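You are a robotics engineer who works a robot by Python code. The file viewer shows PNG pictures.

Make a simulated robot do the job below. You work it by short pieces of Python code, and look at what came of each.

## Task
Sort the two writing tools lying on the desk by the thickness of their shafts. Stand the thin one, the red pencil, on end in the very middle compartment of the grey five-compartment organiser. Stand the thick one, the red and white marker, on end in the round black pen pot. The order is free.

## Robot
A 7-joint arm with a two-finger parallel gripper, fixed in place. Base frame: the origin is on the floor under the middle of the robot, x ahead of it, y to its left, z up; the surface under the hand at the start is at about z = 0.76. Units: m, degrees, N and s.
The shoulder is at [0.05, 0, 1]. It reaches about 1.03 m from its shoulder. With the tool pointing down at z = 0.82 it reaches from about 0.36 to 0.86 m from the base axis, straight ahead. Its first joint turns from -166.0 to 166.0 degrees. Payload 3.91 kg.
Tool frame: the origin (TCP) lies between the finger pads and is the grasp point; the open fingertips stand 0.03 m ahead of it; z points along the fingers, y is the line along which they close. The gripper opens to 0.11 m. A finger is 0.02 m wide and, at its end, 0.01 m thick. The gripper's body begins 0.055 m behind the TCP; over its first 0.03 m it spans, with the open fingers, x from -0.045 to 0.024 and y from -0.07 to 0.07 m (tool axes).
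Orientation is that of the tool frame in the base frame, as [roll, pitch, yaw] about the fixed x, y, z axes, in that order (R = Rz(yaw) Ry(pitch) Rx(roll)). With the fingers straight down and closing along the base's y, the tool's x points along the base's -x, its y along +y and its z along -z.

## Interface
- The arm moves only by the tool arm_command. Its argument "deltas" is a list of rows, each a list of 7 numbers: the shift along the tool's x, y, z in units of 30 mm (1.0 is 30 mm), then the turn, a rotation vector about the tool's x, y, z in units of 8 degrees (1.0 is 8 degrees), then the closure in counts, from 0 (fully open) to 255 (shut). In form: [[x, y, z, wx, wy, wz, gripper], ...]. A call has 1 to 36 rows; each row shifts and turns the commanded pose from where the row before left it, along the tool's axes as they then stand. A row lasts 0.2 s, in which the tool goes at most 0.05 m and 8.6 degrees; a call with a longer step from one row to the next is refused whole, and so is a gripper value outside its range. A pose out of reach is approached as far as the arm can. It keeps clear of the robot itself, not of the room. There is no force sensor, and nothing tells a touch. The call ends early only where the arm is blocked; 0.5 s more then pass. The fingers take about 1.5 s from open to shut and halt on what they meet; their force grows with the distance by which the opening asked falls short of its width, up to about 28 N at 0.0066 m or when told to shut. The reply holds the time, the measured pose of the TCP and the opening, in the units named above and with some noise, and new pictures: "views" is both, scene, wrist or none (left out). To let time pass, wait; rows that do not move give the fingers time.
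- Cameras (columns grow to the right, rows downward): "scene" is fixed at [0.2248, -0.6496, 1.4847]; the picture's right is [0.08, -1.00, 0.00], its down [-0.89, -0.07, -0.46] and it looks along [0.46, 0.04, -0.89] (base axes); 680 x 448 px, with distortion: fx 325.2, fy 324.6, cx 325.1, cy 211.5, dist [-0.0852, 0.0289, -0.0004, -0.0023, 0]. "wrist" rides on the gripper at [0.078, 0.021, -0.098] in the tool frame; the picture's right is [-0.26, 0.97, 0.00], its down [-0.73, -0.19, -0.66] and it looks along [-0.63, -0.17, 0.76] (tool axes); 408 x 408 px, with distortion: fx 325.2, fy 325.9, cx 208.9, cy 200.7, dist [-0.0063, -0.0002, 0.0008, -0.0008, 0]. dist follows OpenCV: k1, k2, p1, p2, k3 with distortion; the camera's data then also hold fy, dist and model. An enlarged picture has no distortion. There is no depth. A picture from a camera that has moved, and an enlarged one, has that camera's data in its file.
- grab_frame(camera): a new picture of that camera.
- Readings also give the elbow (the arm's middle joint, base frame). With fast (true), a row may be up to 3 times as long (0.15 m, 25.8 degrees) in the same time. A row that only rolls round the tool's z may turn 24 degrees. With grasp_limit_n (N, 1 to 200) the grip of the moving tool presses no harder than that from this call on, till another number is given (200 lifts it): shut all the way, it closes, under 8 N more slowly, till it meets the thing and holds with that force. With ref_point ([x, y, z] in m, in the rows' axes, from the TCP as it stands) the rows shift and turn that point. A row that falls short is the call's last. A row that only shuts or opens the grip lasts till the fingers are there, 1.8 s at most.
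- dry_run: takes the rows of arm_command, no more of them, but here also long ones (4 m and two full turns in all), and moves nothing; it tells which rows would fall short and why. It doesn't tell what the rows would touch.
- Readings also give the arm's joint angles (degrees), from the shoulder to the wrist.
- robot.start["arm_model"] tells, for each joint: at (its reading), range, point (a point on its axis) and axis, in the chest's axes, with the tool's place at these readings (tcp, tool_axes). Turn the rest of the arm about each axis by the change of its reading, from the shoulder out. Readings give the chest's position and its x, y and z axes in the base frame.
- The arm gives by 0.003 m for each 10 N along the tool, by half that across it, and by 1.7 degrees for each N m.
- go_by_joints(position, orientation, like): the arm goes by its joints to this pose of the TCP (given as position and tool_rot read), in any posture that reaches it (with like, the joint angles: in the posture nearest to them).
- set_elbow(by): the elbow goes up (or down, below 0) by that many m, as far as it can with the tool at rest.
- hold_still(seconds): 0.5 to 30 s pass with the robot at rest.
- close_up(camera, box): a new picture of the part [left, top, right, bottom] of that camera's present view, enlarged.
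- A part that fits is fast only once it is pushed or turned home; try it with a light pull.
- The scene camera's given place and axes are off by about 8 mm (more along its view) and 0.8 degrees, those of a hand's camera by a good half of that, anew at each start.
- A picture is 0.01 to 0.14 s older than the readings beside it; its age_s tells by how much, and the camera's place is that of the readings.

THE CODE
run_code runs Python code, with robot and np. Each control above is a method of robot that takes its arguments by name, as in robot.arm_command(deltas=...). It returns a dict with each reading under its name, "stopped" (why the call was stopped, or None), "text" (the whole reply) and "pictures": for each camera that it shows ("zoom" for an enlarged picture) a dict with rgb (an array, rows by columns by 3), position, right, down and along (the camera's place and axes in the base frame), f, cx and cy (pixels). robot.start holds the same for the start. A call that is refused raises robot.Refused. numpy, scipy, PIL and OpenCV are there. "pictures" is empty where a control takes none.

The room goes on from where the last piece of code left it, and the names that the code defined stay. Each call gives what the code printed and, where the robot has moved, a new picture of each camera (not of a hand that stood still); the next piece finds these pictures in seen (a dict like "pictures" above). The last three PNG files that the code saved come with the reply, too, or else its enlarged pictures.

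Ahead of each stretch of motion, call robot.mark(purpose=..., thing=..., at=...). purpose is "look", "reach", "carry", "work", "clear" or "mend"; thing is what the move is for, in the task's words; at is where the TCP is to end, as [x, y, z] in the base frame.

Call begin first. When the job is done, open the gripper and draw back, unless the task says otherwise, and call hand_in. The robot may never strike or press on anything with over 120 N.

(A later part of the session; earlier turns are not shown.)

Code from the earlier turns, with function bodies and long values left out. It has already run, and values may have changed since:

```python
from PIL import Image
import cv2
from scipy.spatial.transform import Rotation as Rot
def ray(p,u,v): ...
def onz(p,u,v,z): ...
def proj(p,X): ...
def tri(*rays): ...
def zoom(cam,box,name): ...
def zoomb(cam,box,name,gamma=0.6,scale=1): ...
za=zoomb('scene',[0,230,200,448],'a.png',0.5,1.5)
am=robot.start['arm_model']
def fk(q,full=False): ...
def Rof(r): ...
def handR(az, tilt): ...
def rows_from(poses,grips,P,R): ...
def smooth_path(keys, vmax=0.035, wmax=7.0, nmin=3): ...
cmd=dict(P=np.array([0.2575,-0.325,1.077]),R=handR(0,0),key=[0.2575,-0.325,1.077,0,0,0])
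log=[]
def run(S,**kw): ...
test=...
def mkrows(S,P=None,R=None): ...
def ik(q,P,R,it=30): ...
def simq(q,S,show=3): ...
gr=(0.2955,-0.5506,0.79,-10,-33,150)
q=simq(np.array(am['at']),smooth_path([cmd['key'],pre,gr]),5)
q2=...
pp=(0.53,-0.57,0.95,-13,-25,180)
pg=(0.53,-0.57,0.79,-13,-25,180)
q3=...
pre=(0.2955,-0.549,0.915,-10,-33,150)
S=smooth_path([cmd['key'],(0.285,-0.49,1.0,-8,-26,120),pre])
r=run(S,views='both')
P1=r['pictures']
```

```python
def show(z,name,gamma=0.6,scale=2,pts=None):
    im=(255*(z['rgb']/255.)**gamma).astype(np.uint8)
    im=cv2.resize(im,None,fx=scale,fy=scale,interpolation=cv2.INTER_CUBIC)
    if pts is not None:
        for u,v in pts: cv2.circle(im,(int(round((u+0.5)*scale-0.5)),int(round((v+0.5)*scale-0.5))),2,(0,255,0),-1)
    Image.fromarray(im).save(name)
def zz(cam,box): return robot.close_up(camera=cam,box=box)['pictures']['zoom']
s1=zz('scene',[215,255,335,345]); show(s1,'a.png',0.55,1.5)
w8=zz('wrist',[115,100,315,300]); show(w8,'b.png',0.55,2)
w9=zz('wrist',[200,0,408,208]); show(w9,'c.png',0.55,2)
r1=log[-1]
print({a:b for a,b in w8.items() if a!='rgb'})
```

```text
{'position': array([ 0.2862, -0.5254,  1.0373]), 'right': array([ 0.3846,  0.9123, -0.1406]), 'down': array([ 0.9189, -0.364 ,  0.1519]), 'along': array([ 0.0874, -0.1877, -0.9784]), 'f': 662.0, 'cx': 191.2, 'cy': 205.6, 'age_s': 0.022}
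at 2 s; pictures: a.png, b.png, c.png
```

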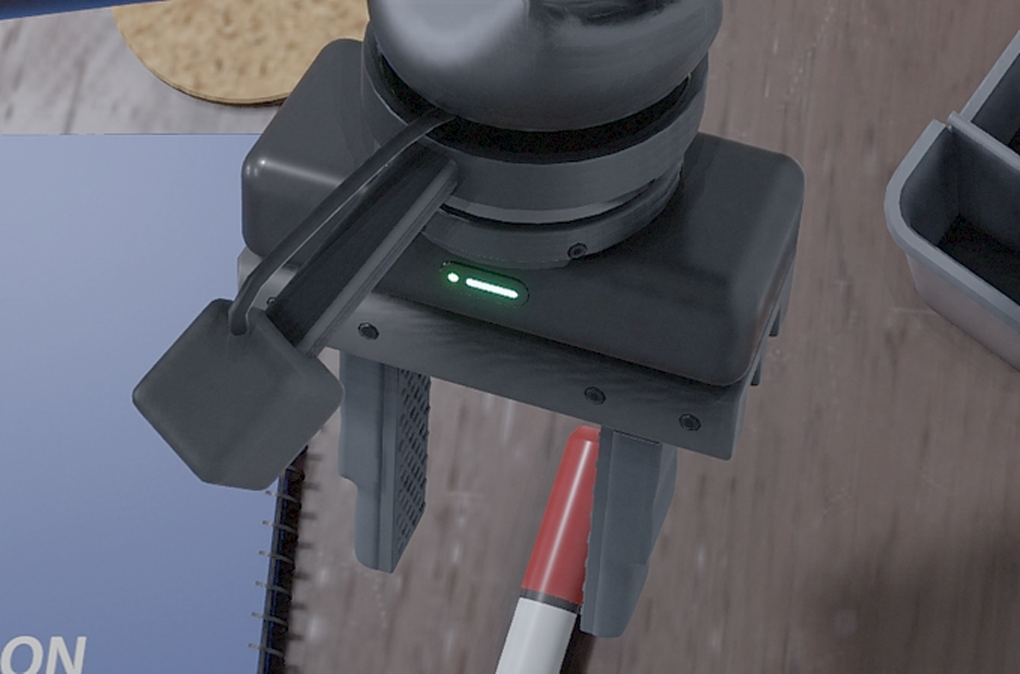

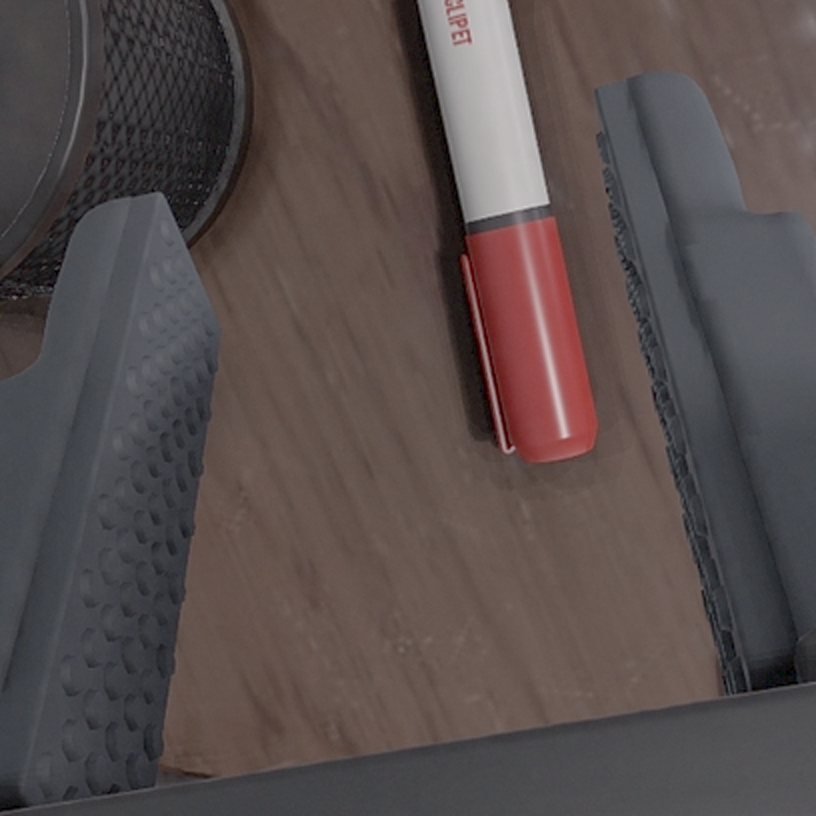

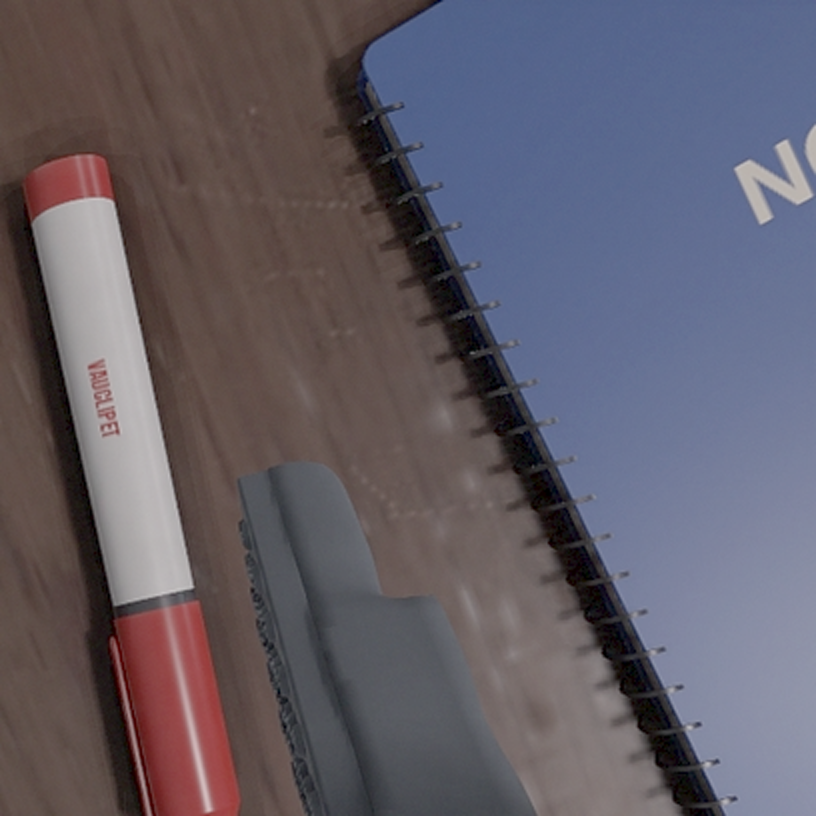

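```python
from scipy.optimize import least_squares
r0=robot.start
W0=r0['pictures']['wrist']; SC=r0['pictures']['scene']
views={}
def addv(name,p,kind,r):
    views[name]=dict(p=p,kind=kind,P=np.array(r['position']),R=Rof(r),gap=r['finger_gap'])
for n in 'z1 z2 z3 z4 z5 z6 za'.split(): addv(n,globals()[n],'s',r0)
for n in 'w1 w2 w3 w4 W0'.split(): addv(n,globals()[n],'w',r0)
W1=P1['wrist']
for n in 'w5 w6 w7 w8 w9 W1'.split(): addv(n,globals()[n],'w',r1)
addv('s1',s1,'s',r1)
def corr(v,x):
    p=dict(v['p']); e=x[0:6] if v['kind']=='s' else x[6:12]
    A=np.array([p['right'],p['down'],p['along']],float).T
    U,_,Vt=np.linalg.svd(A);A=U@Vt
    p['position']=np.array(p['position'])+A@e[:3]
    A=A@Rot.from_rotvec(e[3:]).as_matrix()
    p['right'],p['down'],p['along']=A.T
    return p
def sc(u,v,s): return ((u+0.5)/s-0.5,(v+0.5)/s-0.5)
mid=lambda a,b:((a[0]+b[0])/2,(a[1]+b[1])/2)
obs=[ # name, view, (u,v), sigma px
('V','z6',(75,151),1.5),('V','w9',sc(97,362,2),1),('V','w1',(85,141),1.2),
('T','z6',(90,102),1.5),('T','w9',sc(111,433,2),1),('T','w1',(97,177),1.2),
('ring','z3',mid((238,130),(272,138)),1.5),('ring','w9',sc(*mid((115,616),(197,601)),2),1),('ring','w1',mid((123,264),(165,255)),1.5),
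('tb','z6',mid((15,251),(67,268)),1.5),('tb','w9',sc(*mid((32,222),(114,201)),2),1),('tb','w1',mid((36,52),(83,44)),1.5),
('N1','z1',(91.5,307.5),1),('N1','w9',sc(735,168,2),1),('N1','w1',(387.5,92),1),
('N2','z1',(92,295),1),('N2','w9',sc(760,224,2),1),('N2','w1',(400,122),1),
('ptip','z4',(229,434),1.5),('ptip','w2',(274,64),1),
('pers','z4',(381,41),1.5),('pers','w4',sc(705,465,2),1),
('coaster','z1',(141.5,101.5),1),('coaster','w3',(157.5,159),1.5),
('d1','z5',(179,208),2),('d1','w4',(34,204),2),('m2','z5',(330,133),2),('m2','w4',(17.5,246),2),
('spotA','z4',(375,26),2),('spotA','w4',sc(736,467,2),1.5),('spotB','z4',(226,262),2),('spotB','w4',sc(727,161,2),1.5),
]
# tool features: (view,(u,v),sigma,kind,sx,sy)
tobs=[('w8',sc(161,193,2),1,'tip',1,-1),('w8',sc(220,330,2),2,'tip',-1,-1),('w8',sc(596,89,2),1,'tip',1,1),
('w4',sc(522,75,2),1.5,'tip',1,-1),('w4',sc(632,262,2),2.5,'tip',-1,-1),('W0',(341,104),1,'tip',1,1),
('s1',sc(392,573,1.5),1.5,'tip',1,1),('s1',sc(581,630,1.5),1.5,'tip',1,-1),
('s1',sc(368,330,1.5),1,'screw',1,1),('s1',sc(595,396,1.5),1,'screw',1,-1),('W1',(327.5,307.5),1,'screw',1,1),('W1',(62,345),1,'screw',1,-1)]
circ=[] # (name, view, (u,v), sigma m)
for uv in [(178,235),(486,215),(332,55),(338,398)]: circ.append(('rim','z6',uv,0.0007))
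for uv in [(7,210),(130,69),(280,228),(150,364),(50,112),(250,133)]: circ.append(('rim','w5',uv,0.0007))
def solve(verbose=True):
    names=sorted(set(o[0] for o in obs))
    x0=np.r_[np.zeros(12),0.009,0.001,0.03,0.024,0.027,-0.063, 0.23,-0.626,0.86,0.041]
    for n in names:
        x0=np.r_[x0,tri(*[ray(views[o[1]]['p'],*o[2]) for o in obs if o[0]==n])[0]]
    def res(x):
        C={k:corr(v,x) for k,v in views.items()}
        out=[x[0:3]/np.array([.006,.006,.010]),x[3:6]/np.radians(0.6),x[6:9]/0.0035,x[9:12]/np.radians(0.4),
             (x[12:18]-x0[12:18])/np.array([.0015,.001,.0007,.002,.01,.01])]
        for n,v,uv,s in obs:
            i=22+3*names.index(n); out.append((proj(C[v],x[i:i+3])[0]-uv)/s)
        for v,uv,s,k,sx,sy in tobs:
            V=views[v]
            t=np.array([sx*x[12],sy*(V['gap']/2+x[13]),x[14]]) if k=='tip' else np.array([x[15],sy*x[16],x[17]])
            out.append((proj(C[v],V['P']+V['R']@t)[0]-uv)/s)
        for n,v,uv,s in circ:
            X=onz(C[v],*uv,x[20]); out.append([(np.linalg.norm(X[:2]-x[18:20])-x[21])/s])
        return np.concatenate(out)
    so=least_squares(res,x0,x_scale=0.001,loss='soft_l1',f_scale=2)
    x=so.x; sd=np.sqrt(np.diag(np.linalg.inv(so.jac.T@so.jac)))
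    pts={n:x[22+3*i:25+3*i] for i,n in enumerate(names)}
    if verbose:
        print('cost',so.cost,len(so.fun)-len(x))
        print('scene',x[:3],np.degrees(x[3:6]),'wrist',x[6:9],np.degrees(x[9:12]));print('tool',x[12:18]);print('rim',x[18:22],sd[18:22])
        for i,n in enumerate(names): print(n,pts[n],sd[22+3*i:25+3*i])
        rr=so.fun[18:]; 
        big=[(o[0],o[1],np.round(rr[2*i:2*i+2],1)) for i,o in enumerate(obs+[(t[3],t[0]) for t in tobs]) if np.abs(rr[2*i:2*i+2]).max()>1.8]; print(big)
    return x,pts
X,pts=solve()
```

```text
cost 35.287763670483784 55
scene [0.0025 0.003  0.0018] [-0.3956 -1.1148  0.1375] wrist [-0.0022 -0.0003  0.0042] [0.1287 0.147  0.334 ]
tool [ 0.0096  0.0009  0.0297  0.0227  0.0253 -0.0627]
rim [ 0.2231 -0.6163  0.8538  0.0412] [0.0007 0.0005 0.0014 0.0003]
N1 [ 0.2512 -0.4115  0.77  ] [0.0009 0.0007 0.0013]
N2 [ 0.2624 -0.411   0.7707] [0.0009 0.0007 0.0013]
T [ 0.2488 -0.5348  0.7766] [0.0007 0.0005 0.0015]
V [ 0.2352 -0.532   0.7754] [0.0007 0.0005 0.0014]
coaster [ 0.4687 -0.4159  0.764 ] [0.002  0.0012 0.0029]
d1 [ 0.4073 -0.644   0.8539] [0.0011 0.0012 0.0021]
m2 [ 0.4513 -0.7018  0.8259] [0.0014 0.0016 0.0024]
pers [ 0.5415 -0.5663  0.7675] [0.0019 0.0014 0.0025]
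ptip [ 0.3722 -0.5262  0.7622] [0.0011 0.0009 0.0019]
ring [ 0.2842 -0.5398  0.7704] [0.0008 0.0006 0.0018]
spotA [ 0.5515 -0.5621  0.7602] [0.0021 0.0015 0.0029]
spotB [ 0.4419 -0.514   0.761 ] [0.0015 0.0011 0.0024]
tb [ 0.2051 -0.5254  0.768 ] [0.0008 0.0005 0.0014]
[('ptip', 'z4', array([0.4, 1.9])), ('tip', 'w8', array([-2.4,  1.6])), ('tip', 'w4', array([ 2.1, -2.5])), ('tip', 'w4', array([ 1.9, -2. ])), ('tip', 'W0', array([ 2.7, -4.9]))]
at 2 s; pictures: none, as the robot has not moved
```

```python
C={k:corr(v,X) for k,v in views.items()}
outl=[(167,208),(150,228),(136,250),(131,270),(136,290),(150,304),(230,360),(310,414),(335,423),(360,412),(445,275),(522,160),(526,135),(515,117),(430,65),(350,12),(330,8),(308,15),(277,58)]
O=np.array([onz(C['z5'],u,v,0.854) for u,v in outl]); print(O[:8])
from matplotlib.path import Path as MP
def dpoly(p,O):
    d=1e9
    for i in range(len(O)):
        a,b=O[i,:2],O[(i+1)%len(O),:2]; t=np.clip((p[:2]-a)@(b-a)/((b-a)@(b-a)),0,1); d=min(d,np.linalg.norm(p[:2]-a-t*(b-a)))
    if MP(O[:,:2]).contains_point(p[:2]): d=0
    return np.hypot(d,max(0,p[2]-0.856))
def dpot(p): return np.hypot(max(0,np.linalg.norm(p[:2]-[0.2231,-0.6163])-0.0415),max(0,p[2]-0.857))
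def box(x0,x1,y0,y1,z0,z1,n=7): return np.array([[x,y,z] for x in np.linspace(x0,x1,n) for y in np.linspace(y0,y1,n) for z in np.linspace(z0,z1,n)])
B1=box(-0.045,0.024,-0.07,0.07,-0.085,-0.055); B2=box(-0.03,0.03,-0.063,0.063,-0.125,-0.055)
for P,t in [((0.318,-0.547,0.794),-25),((0.314,-0.5463,0.7945),-20),((0.311,-0.5458,0.795),-20)]:
    R=handR(-10.3,t)
    print(P,t,[ (round(min(dpoly(p,O) for p in P+B@R.T),4), round(min(dpot(p) for p in P+B@R.T),4)) for B in (B1,B2)])
print('notebook edge',onz(C['z1'],141,360,0.77),onz(C['z1'],162,160,0.77))
print('cap end',onz(C['w8'],*sc(558,459,2),0.769),'tail',onz(C['w9'],*sc(65,160,2),0.769))
```

```text
[[ 0.4065 -0.6396  0.854 ]
 [ 0.3983 -0.6339  0.854 ]
 [ 0.3895 -0.6294  0.854 ]
 [ 0.3819 -0.6281  0.854 ]
 [ 0.3746 -0.6306  0.854 ]
 [ 0.3699 -0.6362  0.854 ]
 [ 0.3521 -0.6667  0.854 ]
 [ 0.3356 -0.6963  0.854 ]]
Traceback (most recent call last):
  File "code12", line 4, in <module>
    from matplotlib.path import Path as MP
ModuleNotFoundError: No module named 'matplotlib'
at 2 s; pictures: none, as the robot has not moved
```

```python
def dpoly(p,O):
    d=-cv2.pointPolygonTest((O[:,:2]*1000).astype(np.float32),(float(p[0]*1000),float(p[1]*1000)),True)/1000
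    return np.hypot(max(d,0),max(0,p[2]-0.856))
def dpot(p): return np.hypot(max(0,np.linalg.norm(p[:2]-[0.2231,-0.6163])-0.0415),max(0,p[2]-0.857))
def box(x0,x1,y0,y1,z0,z1,n=7): return np.array([[x,y,z] for x in np.linspace(x0,x1,n) for y in np.linspace(y0,y1,n) for z in np.linspace(z0,z1,n)])
B1=box(-0.045,0.024,-0.07,0.07,-0.085,-0.055); B2=box(-0.03,0.03,-0.063,0.063,-0.125,-0.055)
for P,t in [((0.318,-0.547,0.794),-25),((0.314,-0.5463,0.7945),-20),((0.311,-0.5458,0.795),-20)]:
    R=handR(-10.3,t)
    print(P,t,[ (round(min(dpoly(p,O) for p in P+B@R.T),4), round(min(dpot(p) for p in P+B@R.T),4)) for B in (B1,B2)])
print('notebook edge',onz(C['z1'],141,360,0.77),onz(C['z1'],162,160,0.77))
print('cap end',onz(C['w8'],*sc(558,459,2),0.769),'tail',onz(C['w9'],*sc(65,160,2),0.769))
```

```text
(0.318, -0.547, 0.794) -25 [(np.float64(0.0), np.float64(0.0424)), (np.float64(0.0127), np.float64(0.0387))]
(0.314, -0.5463, 0.7945) -20 [(np.float64(0.005), np.float64(0.0332)), (np.float64(0.0217), np.float64(0.0296))]
(0.311, -0.5458, 0.795) -20 [(np.float64(0.0075), np.float64(0.0302)), (np.float64(0.0244), np.float64(0.0267))]
notebook edge [ 0.2092 -0.4711  0.77  ] [ 0.4024 -0.4538  0.77  ]
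cap end [ 0.3309 -0.5487  0.769 ] tail [ 0.1957 -0.5231  0.769 ]
at 2 s; pictures: none, as the robot has not moved
```

```python
robot.mark(purpose='reach',thing='red and white marker',at=[0.311,-0.5458,0.7945])
gr=(0.3113,-0.5458,0.7945,-10.3,-20,150)
S=smooth_path([cmd['key'],(0.3095,-0.5461,0.855,-10.3,-21,150),gr],vmax=0.024)
print(S); r=run(S,views='both',grasp_limit_n=15); r2=r; W2=r['pictures']['wrist']
w10=zz('wrist',[100,20,320,240]); show(w10,'a.png',0.6,2)
s2=zz('scene',[230,260,370,390]); show(s2,'b.png',0.55,1.5)
```

```text
[[  0.2987  -0.5483   0.9053 -10.0728 -30.1886 150.    ]
 [  0.3042  -0.5472   0.8869 -10.1967 -25.4188 150.    ]
 [  0.3086  -0.5463   0.8647 -10.2891 -21.6566 150.    ]
 [  0.3101  -0.546    0.8421 -10.3    -20.6366 150.    ]
 [  0.311   -0.5459   0.8194 -10.3    -20.1832 150.    ]
 [  0.3113  -0.5458   0.8024 -10.3    -20.0192 150.    ]
 [  0.3113  -0.5458   0.7945 -10.3    -20.     150.    ]]
clock: 4.3
position: [0.3118, -0.547, 0.795]
tool_rot: [179.7, -20.2, 169.7]
finger_gap: 0.0453
joint angles: [57.4, 49.0, -2.9, 86.7, -15.0, 58.9, -39.9]
elbow: [0.2339, -0.2924, 1.2473]
joints allow a turn about the tool's z of: [260.0, -160.0]
chest position: [0.0011, -0.0001, 1.0003]
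chest axes: [[1.0, 0.0, -0.0001], [0.0, 1.0, 0.0001], [0.0001, -0.0001, 1.0]]
stopped None pos err [ 0.0005 -0.0012  0.0005] rot err [ 0.3129  0.1464 -0.1031]
at 4 s; pictures: scene, wrist, a.png, b.png
```

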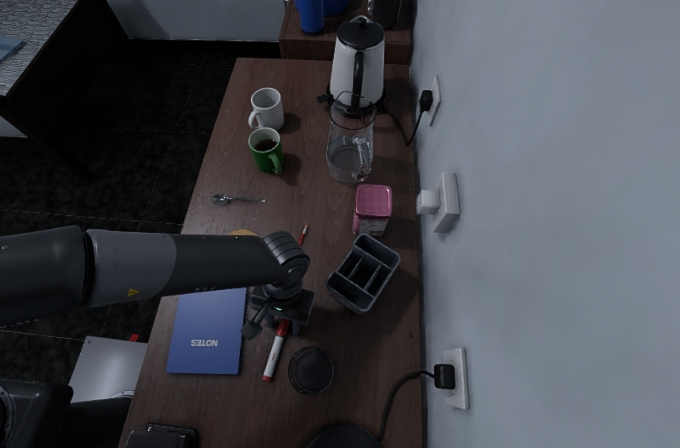

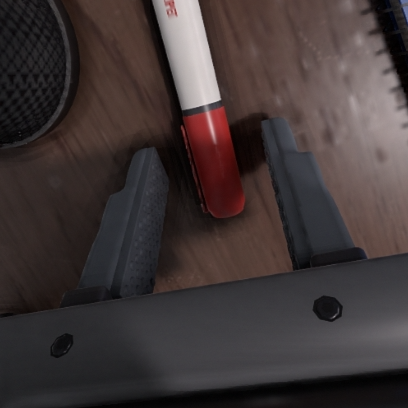

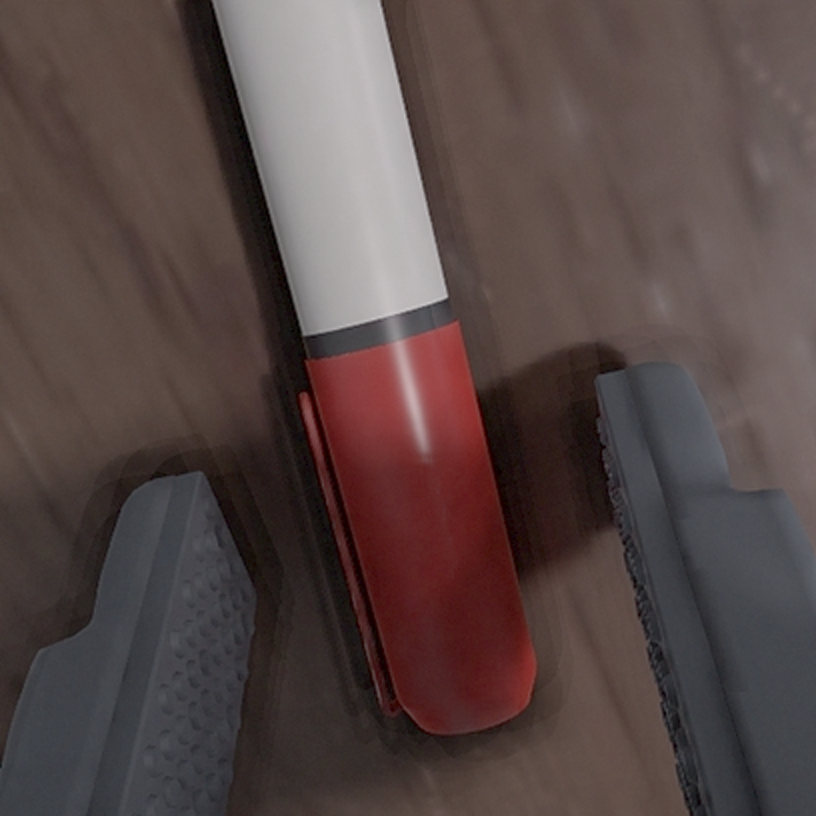

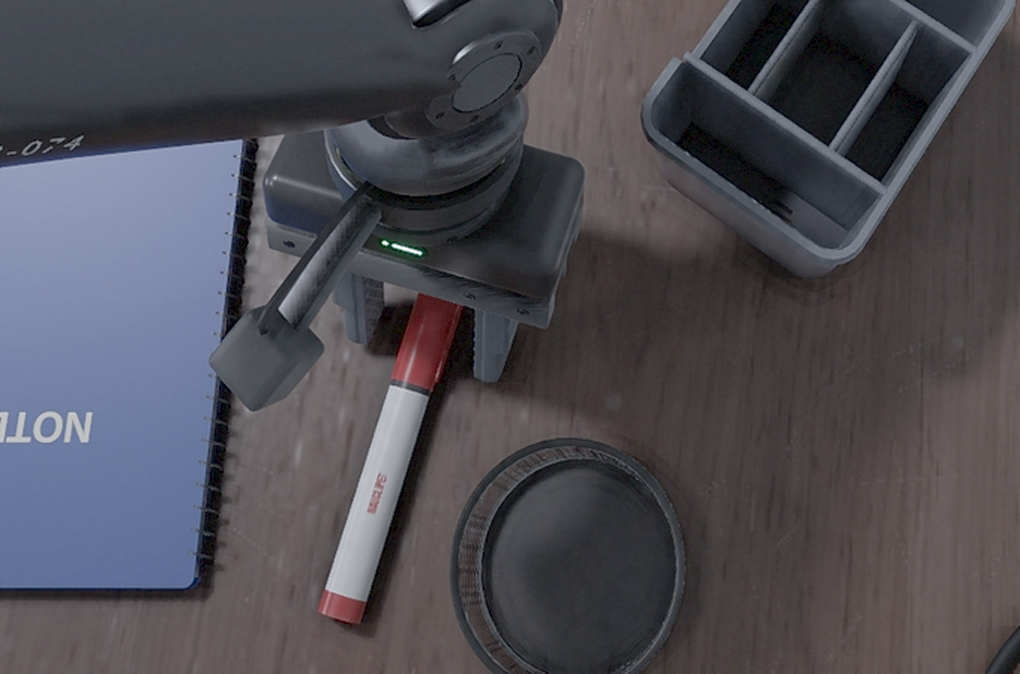

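```python
w11=zz('wrist',[130,0,230,100]); show(w11,'a.png',0.6,2)
addv('w10',w10,'w',r2); addv('w11',w11,'w',r2); addv('s2',s2,'s',r2); addv('W2',W2,'w',r2)
obs+=[('ring','w10',sc(*mid((306,360),(458,321)),2),1.2),('ring','s2',sc(*mid((391,380),(432,391)),1.5),1.2),('tb','s2',sc(*mid((324,590),(365,602)),1.5),1.2)]
tobs=[t for t in tobs if t[0]!='W0']
tobs+=[('s2',sc(363,343,1.5),1.5,'tip',1,1),('s2',sc(474,378,1.5),1.5,'tip',1,-1),('s2',sc(469,296,1.5),1,'screw',1,-1)]
X,pts=solve()
C={k:corr(v,X) for k,v in views.items()}
for v,a,b in [('w10',sc(303,337,2),sc(448,298,2)),('w9',sc(114,607,2),sc(193,589,2))]:
    o,d1=ray(C[v],*a);_,d2=ray(C[v],*b); ang=np.arccos(d1@d2); print(v,'diam',2*np.sin(ang/2)*np.linalg.norm(pts['ring']-o))
print('ring in tool',Rof(r2).T@(pts['ring']-r2['position']))
```

```text
cost 28.332957912857353 65
scene [-0.0007  0.0036  0.0028] [-0.4245 -0.7314  0.2214] wrist [-0.0019 -0.0004  0.0058] [ 0.1267 -0.0666  0.5035]
tool [ 0.0095  0.0008  0.0297  0.0223  0.0251 -0.0618]
rim [ 0.2229 -0.6165  0.8528  0.0411] [0.0007 0.0005 0.0013 0.0003]
N1 [ 0.2517 -0.4123  0.7683] [0.0006 0.0006 0.0011]
N2 [ 0.2629 -0.4117  0.769 ] [0.0006 0.0006 0.0011]
T [ 0.2487 -0.5355  0.7753] [0.0005 0.0004 0.0014]
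V [ 0.2352 -0.5326  0.7741] [0.0005 0.0004 0.0013]
coaster [ 0.4692 -0.4176  0.7625] [0.0017 0.001  0.0026]
d1 [ 0.4067 -0.6449  0.8532] [0.001  0.001  0.0018]
m2 [ 0.4505 -0.7031  0.8252] [0.0013 0.0014 0.0022]
pers [ 0.5413 -0.5682  0.7664] [0.0016 0.0011 0.0021]
ptip [ 0.3722 -0.5275  0.7608] [0.0008 0.0007 0.0017]
ring [ 0.2842 -0.5406  0.7687] [0.0004 0.0003 0.0016]
spotA [ 0.5512 -0.5641  0.7591] [0.0019 0.0012 0.0025]
spotB [ 0.4419 -0.5156  0.7597] [0.0012 0.0009 0.0022]
tb [ 0.2051 -0.5259  0.7666] [0.0005 0.0004 0.0013]
[('tip', 'w8', array([-2.4,  1.5])), ('tip', 'w4', array([ 1.3, -1.8]))]
w10 diam 0.016843929222565075
w9 diam 0.0164713309774346
ring in tool [0.0175 0.0012 0.0344]
at 4 s; pictures: a.png
```

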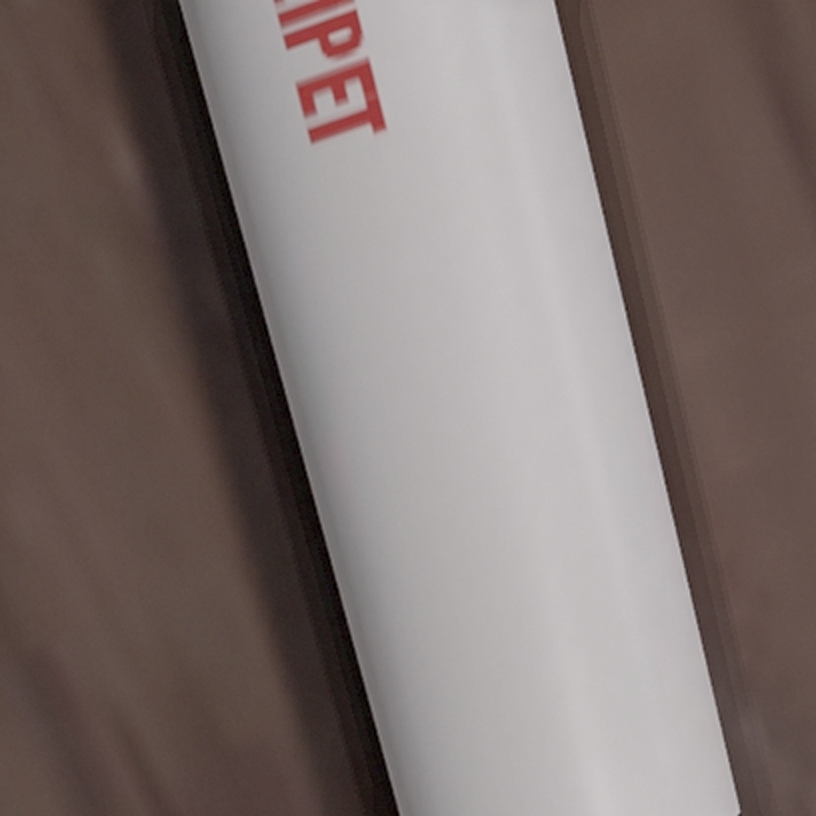

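```python
k=list(cmd['key'])
S=np.array([[k[0],k[1]+0.0005,0.7925,k[3],k[4],175],[k[0],k[1]+0.0005,0.7925,k[3],k[4],255]])
r=run(S,views='both',grasp_limit_n=15); r3=r; W3=r['pictures']['wrist']
w12=zz('wrist',[100,20,320,240]); show(w12,'a.png',0.6,2)
def ik3(q,P,R,j3=-5,w=0.02):
    def res(qq):
        p,Rt=fk(qq); return np.r_[p-P,0.2*Rot.from_matrix(R@Rt.T).as_rotvec(),w*np.radians(qq[2]-j3)*0.1,1e-4*np.radians(qq-q)]
    return least_squares(res,q).x
def simq3(q,S,show=1):
    q=np.array(q,float)
    for i,s in enumerate(S):
        q2=ik3(q,s[:3],handR(s[3],s[4])); dq=np.abs(q2-q).max(); q=q2
        if i%show==0 or i==len(S)-1: print(np.round(s[:5],3),np.round(q),round(dq,1),np.round(fk(q,True)[2][3],2))
    return q
```

```text
clock: 6.0
position: [0.312, -0.5465, 0.7927]
tool_rot: [-179.9, -20.2, 169.5]
finger_gap: 0.0194
joint angles: [57.2, 49.1, -3.2, 87.0, -15.2, 58.2, -39.4]
elbow: [0.237, -0.2896, 1.2468]
joints allow a turn about the tool's z of: [260.0, -160.0]
chest position: [0.001, -0.0, 1.0003]
chest axes: [[1.0, 0.0, 0.0], [0.0, 1.0, 0.0], [0.0, 0.0, 1.0]]
stopped None pos err [ 0.0007 -0.0012  0.0002] rot err [-0.0563  0.2137 -0.1656]
at 6 s; pictures: scene, wrist, a.png
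```

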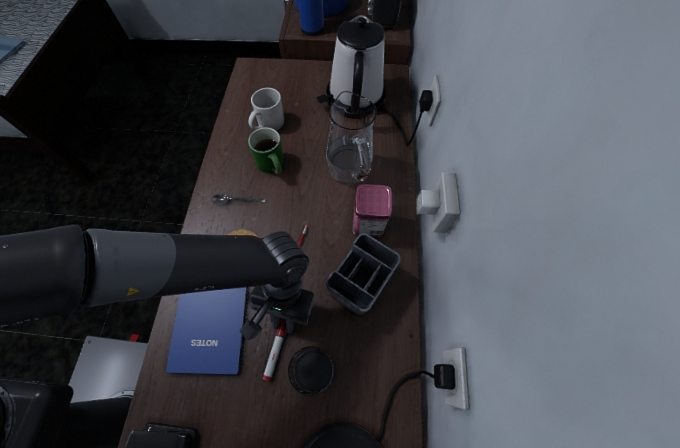

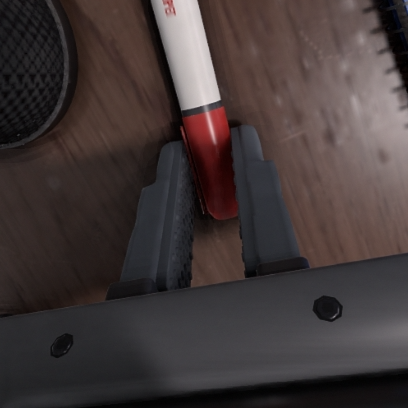

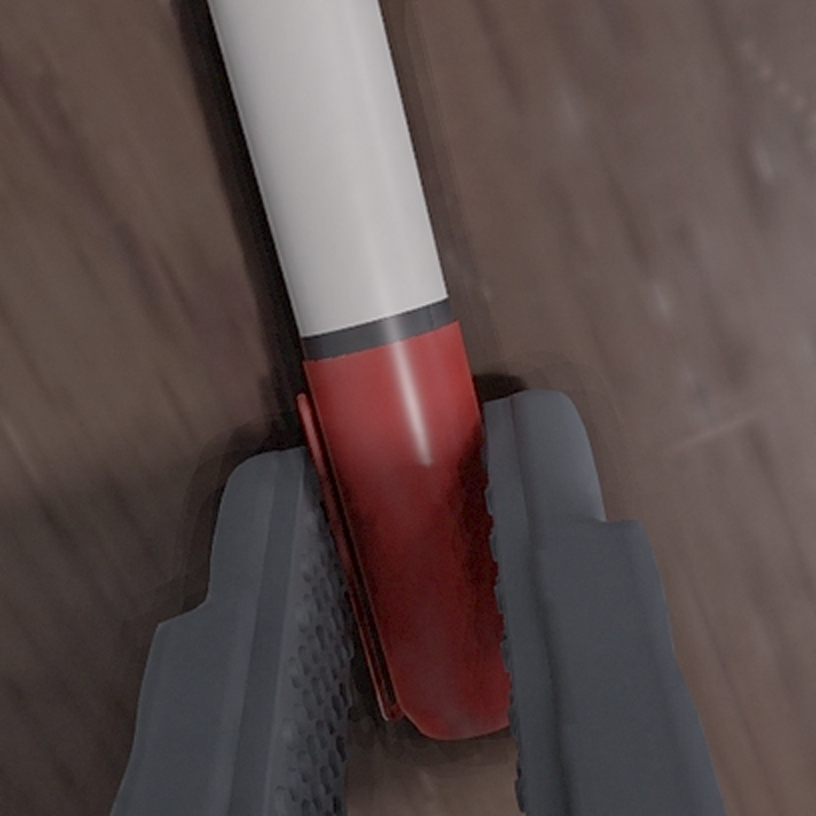

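```python
R3=Rof(r3);P3=np.array(r3['position'])
ringT=R3.T@(np.array([0.2842,-0.5406,0.7677])-P3); eT=R3.T@np.array([-0.9833,0.182,0]); tailT=ringT+0.0902*eT
print(ringT,eT,tailT)
def tcp_for(tail,az,tilt,T): return np.array(tail)-handR(az,tilt)@T
AZ=-105
hov=tcp_for([0.2229,-0.6165,0.878],AZ,70,tailT); print(hov, handR(AZ,70)@eT)
k=cmd['key']
keys=[k,(k[0],k[1]+0.002,0.865,-14,-19,255),(0.30,-0.545,0.95,-62,-2,255),(0.265,-0.565,0.99,-100,36,255),(*hov,AZ,70,255)]
S=smooth_path(keys,vmax=0.03,wmax=7)
print(len(S))
q=simq3(r3['joint angles'],S)
CAM=np.array([0.078,0.021,-0.098])+box(-.025,.025,-.025,.025,-.03,.02,3)
def clear(S,seg):
    for s in S:
        R=handR(s[3],s[4]);P=s[:3]
        out=[]
        for B in (np.r_[B1,B2],CAM,seg):
            W=P+B@R.T; out+=[min(dpoly(p,O) for p in W),min(dpot(p) for p in W),W[:,2].min()-0.759]
        print(np.round(out,3))
clear(S,ringT+np.linspace(-0.048,0.09,10)[:,None]*eT)
print(robot.dry_run(deltas=mkrows(S))['text'])
```

```text
[0.018  0.0008 0.0333] [0.9385 0.0004 0.3453] [0.1027 0.0008 0.0644]
[ 0.2287 -0.5917  0.9965] [-0.0006 -0.0035 -1.    ]
25
[  0.311  -0.545   0.806 -10.497 -19.966] [ 56.  48.  -5.  87. -13.  59. -41.] 2.0 [ 0.24 -0.28  1.25]
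[  0.311  -0.544   0.83  -11.365 -19.741] [ 56.  46.  -5.  87. -13.  61. -41.] 2.2 [ 0.23 -0.27  1.27]
[  0.311  -0.543   0.859 -13.344 -19.184] [ 56.  43.  -5.  87. -12.  64. -41.] 2.7 [ 0.22 -0.27  1.28]
[  0.311  -0.543   0.886 -18.592 -17.717] [ 57.  41.  -5.  86.  -9.  66. -38.] 2.7 [ 0.21 -0.26  1.29]
[  0.31   -0.543   0.901 -25.073 -15.842] [ 58.  40.  -5.  86.  -7.  67. -34.] 4.0 [ 0.21 -0.25  1.3 ]
[  0.308  -0.544   0.912 -31.527 -13.877] [ 59.  38.  -5.  86.  -4.  67. -29.] 4.3 [ 0.2  -0.25  1.3 ]
[  0.307  -0.544   0.922 -37.948 -11.806] [ 60.  37.  -5.  87.  -2.  67. -25.] 4.6 [ 0.19 -0.25  1.31]
[  0.306  -0.544   0.93  -44.324  -9.602] [ 60.  36.  -5.  88.  -0.  66. -20.] 4.8 [ 0.18 -0.24  1.32]
[  0.304  -0.544   0.937 -50.637  -7.222] [ 61.  34.  -5.  89.   1.  64. -15.] 4.9 [ 0.18 -0.24  1.33]
[  0.302  -0.545   0.944 -56.846  -4.585] [ 61.  33.  -5.  90.   2.  62. -10.] 5.1 [ 0.17 -0.23  1.33]
[  0.3    -0.545   0.951 -62.853  -1.519] [62. 31. -5. 92.  3. 58. -5.] 5.3 [ 0.16 -0.22  1.34]
[  0.297  -0.546   0.958 -68.621   1.979] [62. 29. -5. 95.  3. 55.  1.] 5.5 [ 0.16 -0.21  1.35]
[  0.294  -0.548   0.964 -74.198   5.774] [62. 27. -5. 97.  2. 51.  7.] 6.0 [ 0.15 -0.2   1.36]
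[  0.29   -0.549   0.97  -79.566   9.86 ] [62. 25. -5. 99. -0. 46. 14.] 6.9 [ 0.15 -0.19  1.36]
[  0.286  -0.552   0.975 -84.683  14.256] [ 61.  23.  -5. 102.  -4.  42.  22.] 8.0 [ 0.14 -0.18  1.37]
[  0.281  -0.555   0.979 -89.475  19.002] [ 61.  22.  -5. 104. -10.  37.  31.] 9.7 [ 0.14 -0.17  1.38]
[  0.277  -0.558   0.984 -93.814  24.164] [ 60.  21.  -5. 106. -18.  33.  43.] 11.9 [ 0.14 -0.16  1.38]
[  0.271  -0.561   0.987 -97.471  29.827] [ 59.  20.  -5. 109. -30.  30.  58.] 14.6 [ 0.14 -0.15  1.38]
[   0.265   -0.565    0.99  -100.016   36.059] [ 58.  19.  -5. 111. -46.  28.  75.] 17.3 [ 0.14 -0.15  1.38]
[   0.258   -0.569    0.992 -101.67    42.599] [ 57.  19.  -5. 114. -64.  27.  94.] 19.0 [ 0.14 -0.15  1.38]
[   0.251   -0.574    0.994 -103.032   49.206] [ 56.  19.  -5. 116. -82.  29. 112.] 18.0 [ 0.14 -0.15  1.38]
[   0.244   -0.58     0.995 -104.067   55.872] [ 56.  20.  -5. 118. -96.  34. 127.] 14.9 [ 0.15 -0.15  1.38]
[   0.237   -0.585    0.996 -104.736   62.585] [  56.   21.   -5.  120. -108.   39.  139.] 11.5 [ 0.15 -0.16  1.38]
[   0.231   -0.59     0.996 -104.973   67.639] [  56.   23.   -5.  121. -115.   44.  145.] 7.0 [ 0.16 -0.17  1.37]
[   0.229   -0.592    0.997 -105.      70.   ] [  56.   23.   -5.  121. -118.   47.  148.] 2.9 [ 0.16 -0.17  1.37]
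[0.011 0.029 0.083 0.129 0.066 0.138 0.094 0.046 0.021]
[0.02  0.044 0.108 0.14  0.085 0.162 0.094 0.047 0.045]
[0.044 0.067 0.137 0.157 0.109 0.191 0.094 0.051 0.073]
[0.073 0.09  0.165 0.176 0.132 0.217 0.093 0.057 0.097]
[0.092 0.101 0.183 0.19  0.146 0.232 0.093 0.064 0.108]
[0.108 0.11  0.196 0.201 0.156 0.242 0.095 0.071 0.116]
[0.122 0.117 0.207 0.21  0.165 0.25  0.098 0.077 0.121]
[0.133 0.123 0.217 0.218 0.172 0.256 0.102 0.082 0.124]
[0.143 0.13  0.227 0.226 0.179 0.262 0.106 0.086 0.127]
[0.153 0.138 0.236 0.232 0.186 0.267 0.111 0.089 0.129]
[0.162 0.148 0.246 0.238 0.193 0.271 0.117 0.093 0.13 ]
[0.171 0.156 0.253 0.241 0.198 0.273 0.124 0.096 0.131]
[0.179 0.162 0.257 0.243 0.203 0.272 0.131 0.097 0.131]
[0.185 0.168 0.26  0.243 0.206 0.27  0.138 0.098 0.13 ]
[0.192 0.173 0.262 0.243 0.208 0.266 0.146 0.097 0.128]
[0.198 0.177 0.263 0.24  0.208 0.261 0.15  0.094 0.126]
[0.201 0.179 0.263 0.237 0.207 0.254 0.152 0.089 0.124]
[0.201 0.179 0.261 0.232 0.203 0.245 0.151 0.08  0.121]
[0.197 0.176 0.258 0.226 0.197 0.233 0.147 0.067 0.119]
[0.193 0.171 0.253 0.218 0.186 0.221 0.143 0.051 0.116]
[0.188 0.164 0.248 0.208 0.172 0.208 0.14  0.032 0.115]
[0.182 0.157 0.242 0.194 0.155 0.195 0.139 0.018 0.115]
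[0.176 0.148 0.236 0.181 0.137 0.182 0.138 0.019 0.117]
[0.172 0.141 0.231 0.171 0.122 0.172 0.139 0.02  0.118]
[0.17  0.138 0.228 0.166 0.115 0.167 0.139 0.021 0.119]
every row is in reach
at 6 s; pictures: scene, wrist
```

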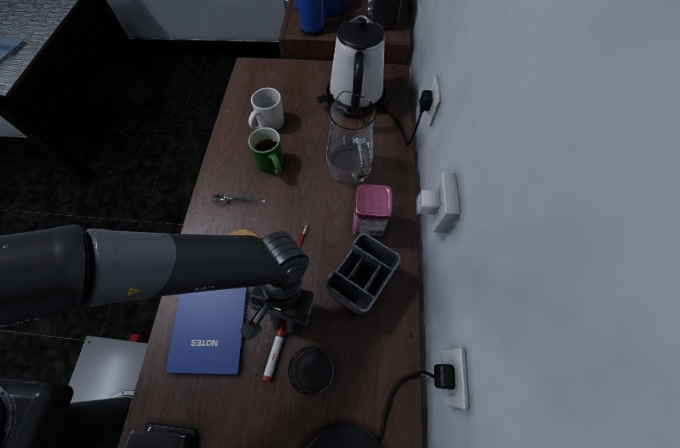

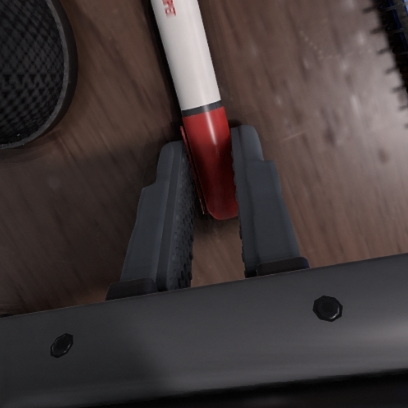

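```python
for az in (-95,-105,-115,-125):
    for zt in (0.878,0.763):
        P=tcp_for([0.2229,-0.6165,zt],az,70,tailT)
        print(az,zt,np.round(ik3(q,P,handR(az,70))),np.round(ik3(q,P,handR(az,70),j3=-25)))
AZ=-110
hov=tcp_for([0.2229,-0.6165,0.878],AZ,70,tailT)
keys=[k,(k[0],k[1]+0.002,0.865,-14,-19,255),(0.30,-0.545,0.95,-64,-2,255),(0.267,-0.563,0.992,-105,36,255),(*hov,AZ,70,255)]
S=smooth_path(keys,vmax=0.03,wmax=7.2)
S2=np.r_[S,[[*(hov-[0,0,d]),AZ,70,255] for d in (0.03,0.06,0.09,0.116)]]
print(len(S2),robot.dry_run(deltas=mkrows(S2))['text'])
```

```text
-95 0.878 [  60.   21.   -5.  125. -136.   42.  157.] [  43.   23.  -25.  125. -139.   37.  165.]
-95 0.763 [  60.   36.   -5.  126. -144.   53.  171.] [  43.   39.  -25.  126. -147.   46.  183.]
-105 0.878 [  56.   23.   -5.  121. -118.   47.  148.] [  39.   25.  -25.  121. -118.   40.  153.]
-105 0.763 [  56.   37.   -5.  122. -127.   54.  164.] [  39.   40.  -25.  122. -127.   45.  173.]
-115 0.878 [  54.   26.   -5.  116. -103.   53.  142.] [  37.   28.  -25.  116. -100.   45.  144.]
-115 0.763 [  54.   39.   -5.  117. -111.   56.  158.] [  37.   42.  -25.  117. -108.   45.  163.]
-125 0.878 [ 52.  29.  -5. 110. -91.  59. 137.] [ 36.  32. -25. 110. -85.  51. 136.]
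-125 0.763 [ 52.  42.  -5. 111. -97.  60. 151.] [ 36.  45. -25. 111. -90.  48. 152.]
29 every row is in reach
at 6 s; pictures: scene, wrist
```

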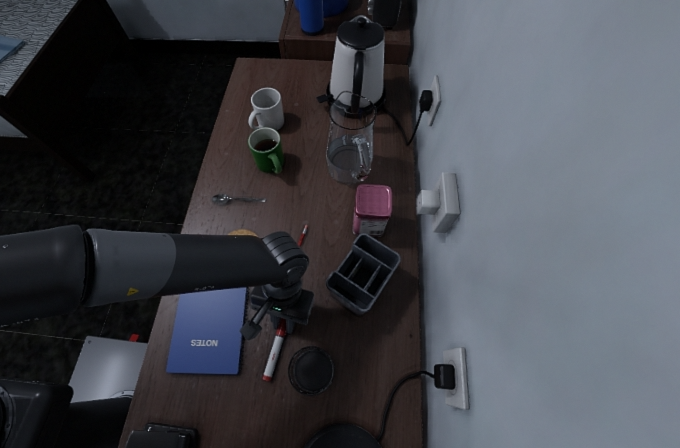

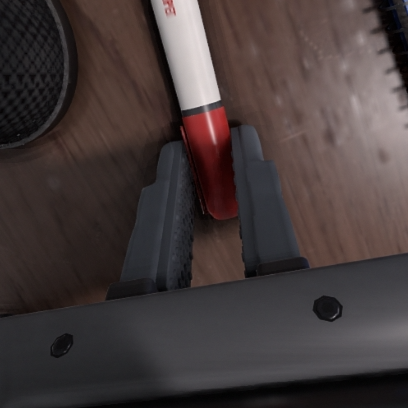

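```python
AZ=-115
hov=tcp_for([0.2229,-0.6165,0.878],AZ,70,tailT)
keys=[k,(k[0],k[1]+0.002,0.865,-14,-19,255),(0.30,-0.545,0.95,-66,-2,255),(0.268,-0.563,0.993,-108,36,255),(*hov,AZ,70,255)]
S=smooth_path(keys,vmax=0.03,wmax=7.2)
robot.mark(purpose='carry',thing='red and white marker',at=[float(v) for v in tcp_for([0.2229,-0.6165,0.764],AZ,70,tailT)])
r=run(S,views='both'); r4=r; W4=r['pictures']['wrist']
s3=zz('scene',[230,290,370,420]); show(s3,'b.png',0.55,1.5)
```

```text
clock: 11.4
position: [0.2334, -0.5932, 0.9963]
tool_rot: [179.9, 70.1, 64.8]
finger_gap: 0.0191
joint angles: [2.1, 62.2, -80.1, 116.3, -24.7, 2.8, 93.8]
elbow: [0.4242, -0.0544, 1.1913]
joints allow a turn about the tool's z of: [180.0, -320.0]
chest position: [0.0011, -0.0, 1.0003]
chest axes: [[1.0, 0.0, -0.0001], [0.0, 1.0, 0.0], [0.0001, 0.0, 1.0]]
stopped None pos err [ 0.0005 -0.0001 -0.0002] rot err [-0.105   0.0115 -0.106 ]
at 11 s; pictures: scene, wrist, b.png
```

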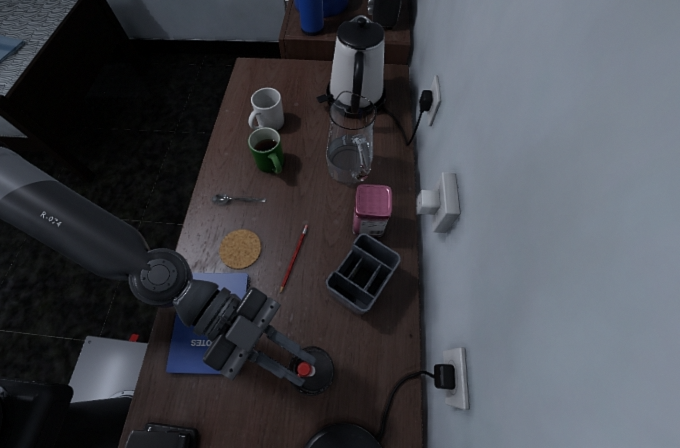

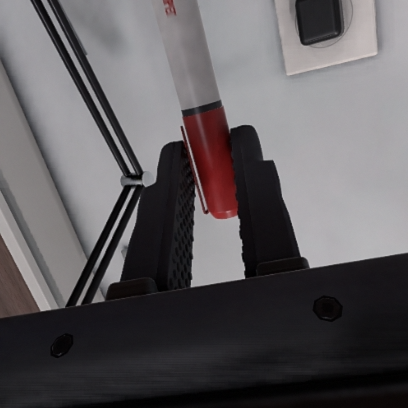

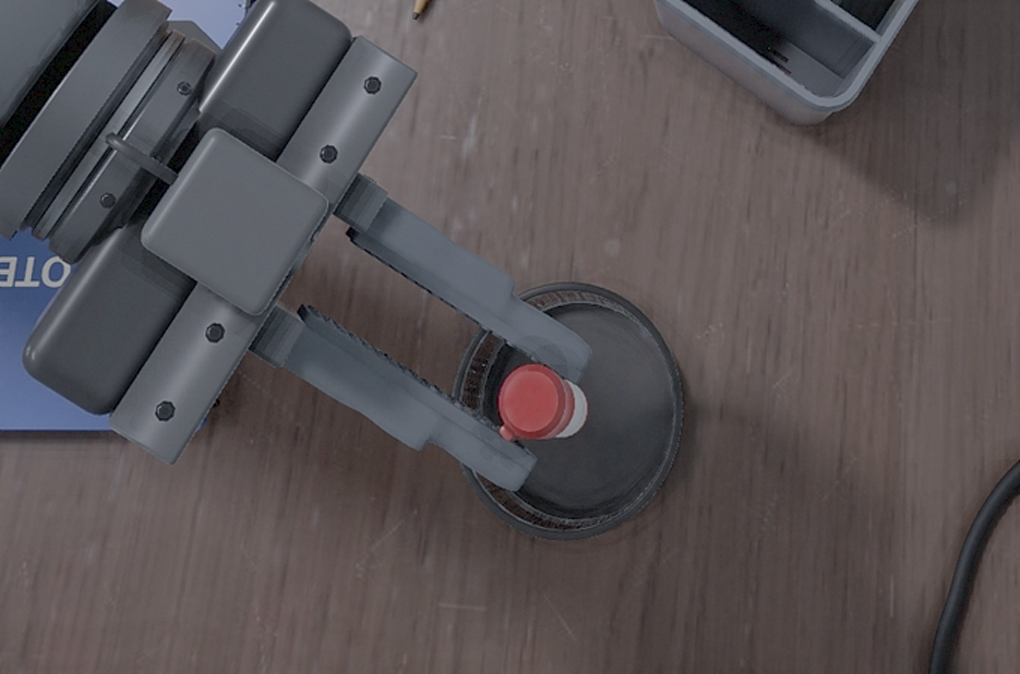

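```python
pl=tcp_for([0.2229,-0.6165,0.7635],AZ,70,tailT)
S=smooth_path([cmd['key'],(*pl,AZ,70,255)],vmax=0.02)
S=np.r_[S[:-1],[S[-1]+[0,0,0.002,0,0,0]],S[-1:]]
print(S[:,2])
r=run(S,views='both'); r5=r
s4=zz('scene',[250,310,370,420]); show(s4,'b.png',0.55,1.5)
```

```text
[0.9885 0.9733 0.9554 0.9375 0.9196 0.9017 0.8883 0.884  0.882 ]
clock: 13.5
position: [0.233, -0.5949, 0.8835]
tool_rot: [-179.9, 70.0, 64.9]
finger_gap: 0.0191
joint angles: [4.1, 77.2, -74.4, 116.7, -15.2, -3.0, 99.2]
elbow: [0.4574, -0.0657, 1.0771]
joints allow a turn about the tool's z of: [180.0, -350.0]
chest position: [0.0011, -0.0, 1.0003]
chest axes: [[1.0, 0.0, -0.0001], [0.0, 1.0, 0.0], [0.0001, 0.0, 1.0]]
stopped None pos err [ 0.0001 -0.0018  0.0015] rot err [ 0.0145  0.031  -0.194 ]
at 14 s; pictures: scene, wrist, b.png
```

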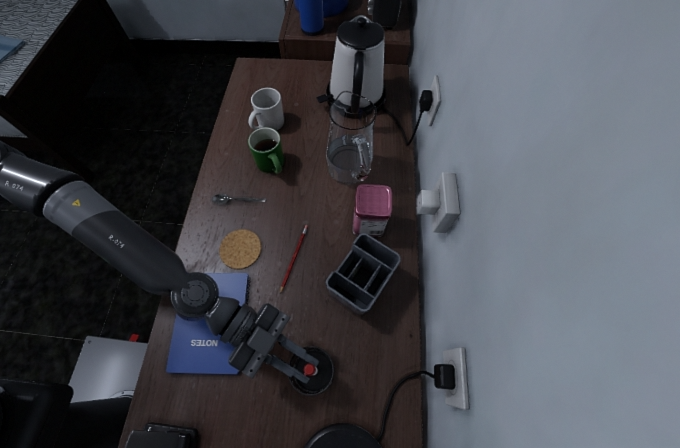

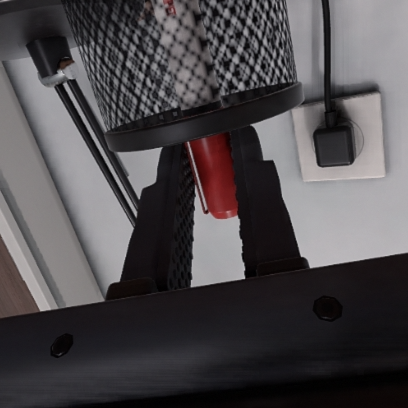

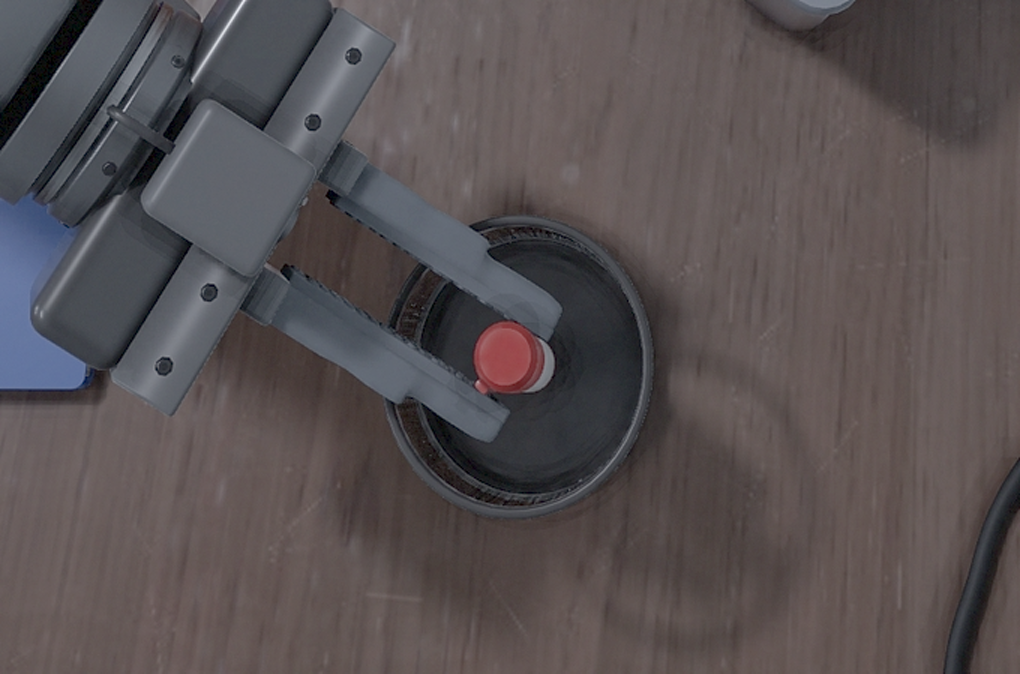

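```python
k=np.array(cmd['key'])
h=np.array([np.cos(np.radians(AZ)),np.sin(np.radians(AZ)),0])
back=k[:3]-0.06*h+[0,0,0.045]
robot.mark(purpose='clear',thing='red and white marker',at=[float(v) for v in back])
r=run(np.array([[*k[:5],165]]),views='both')
s4=zz('scene',[250,310,370,420]); show(s4,'b.png',0.55,1.5)
C={kk:corr(v,X) for kk,v in views.items()}
for n,(u,v) in dict(m1=(245,247),m2=(330,133),m3=(420,172),m4=(333,306)).items(): print(n,onz(C['z5'],u,v,0.825),onz(C['z5'],u,v,0.853))
for n,(u,v) in dict(d1=(179,208),d2=(388,349),d3=(277,66),d4=(483,201)).items(): print(n,onz(C['z5'],u,v,0.853))
```

```text
clock: 14.5
position: [0.2331, -0.5949, 0.8838]
tool_rot: [-179.9, 70.0, 64.9]
finger_gap: 0.0391
joint angles: [4.1, 77.2, -74.4, 116.6, -15.2, -2.9, 99.2]
elbow: [0.4595, -0.0657, 1.0846]
joints allow a turn about the tool's z of: [180.0, -350.0]
chest position: [0.0011, -0.0, 1.0003]
chest axes: [[1.0, 0.0, -0.0001], [0.0, 1.0, 0.0], [0.0001, 0.0, 1.0]]
stopped None pos err [ 0.0002 -0.0018  0.0018] rot err [ 0.0145  0.031  -0.194 ]
m1 [ 0.4011 -0.6716  0.825 ] [ 0.3935 -0.6706  0.853 ]
m2 [ 0.4502 -0.7032  0.825 ] [ 0.4405 -0.7009  0.853 ]
m3 [ 0.4368 -0.7393  0.825 ] [ 0.4276 -0.7354  0.853 ]
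m4 [ 0.3808 -0.7064  0.825 ] [ 0.3741 -0.7039  0.853 ]
d1 [ 0.4064 -0.645   0.853 ]
d2 [ 0.3601 -0.7242  0.853 ]
d3 [ 0.4663 -0.6794  0.853 ]
d4 [ 0.4181 -0.7591  0.853 ]
at 15 s; pictures: scene, wrist, b.png
```

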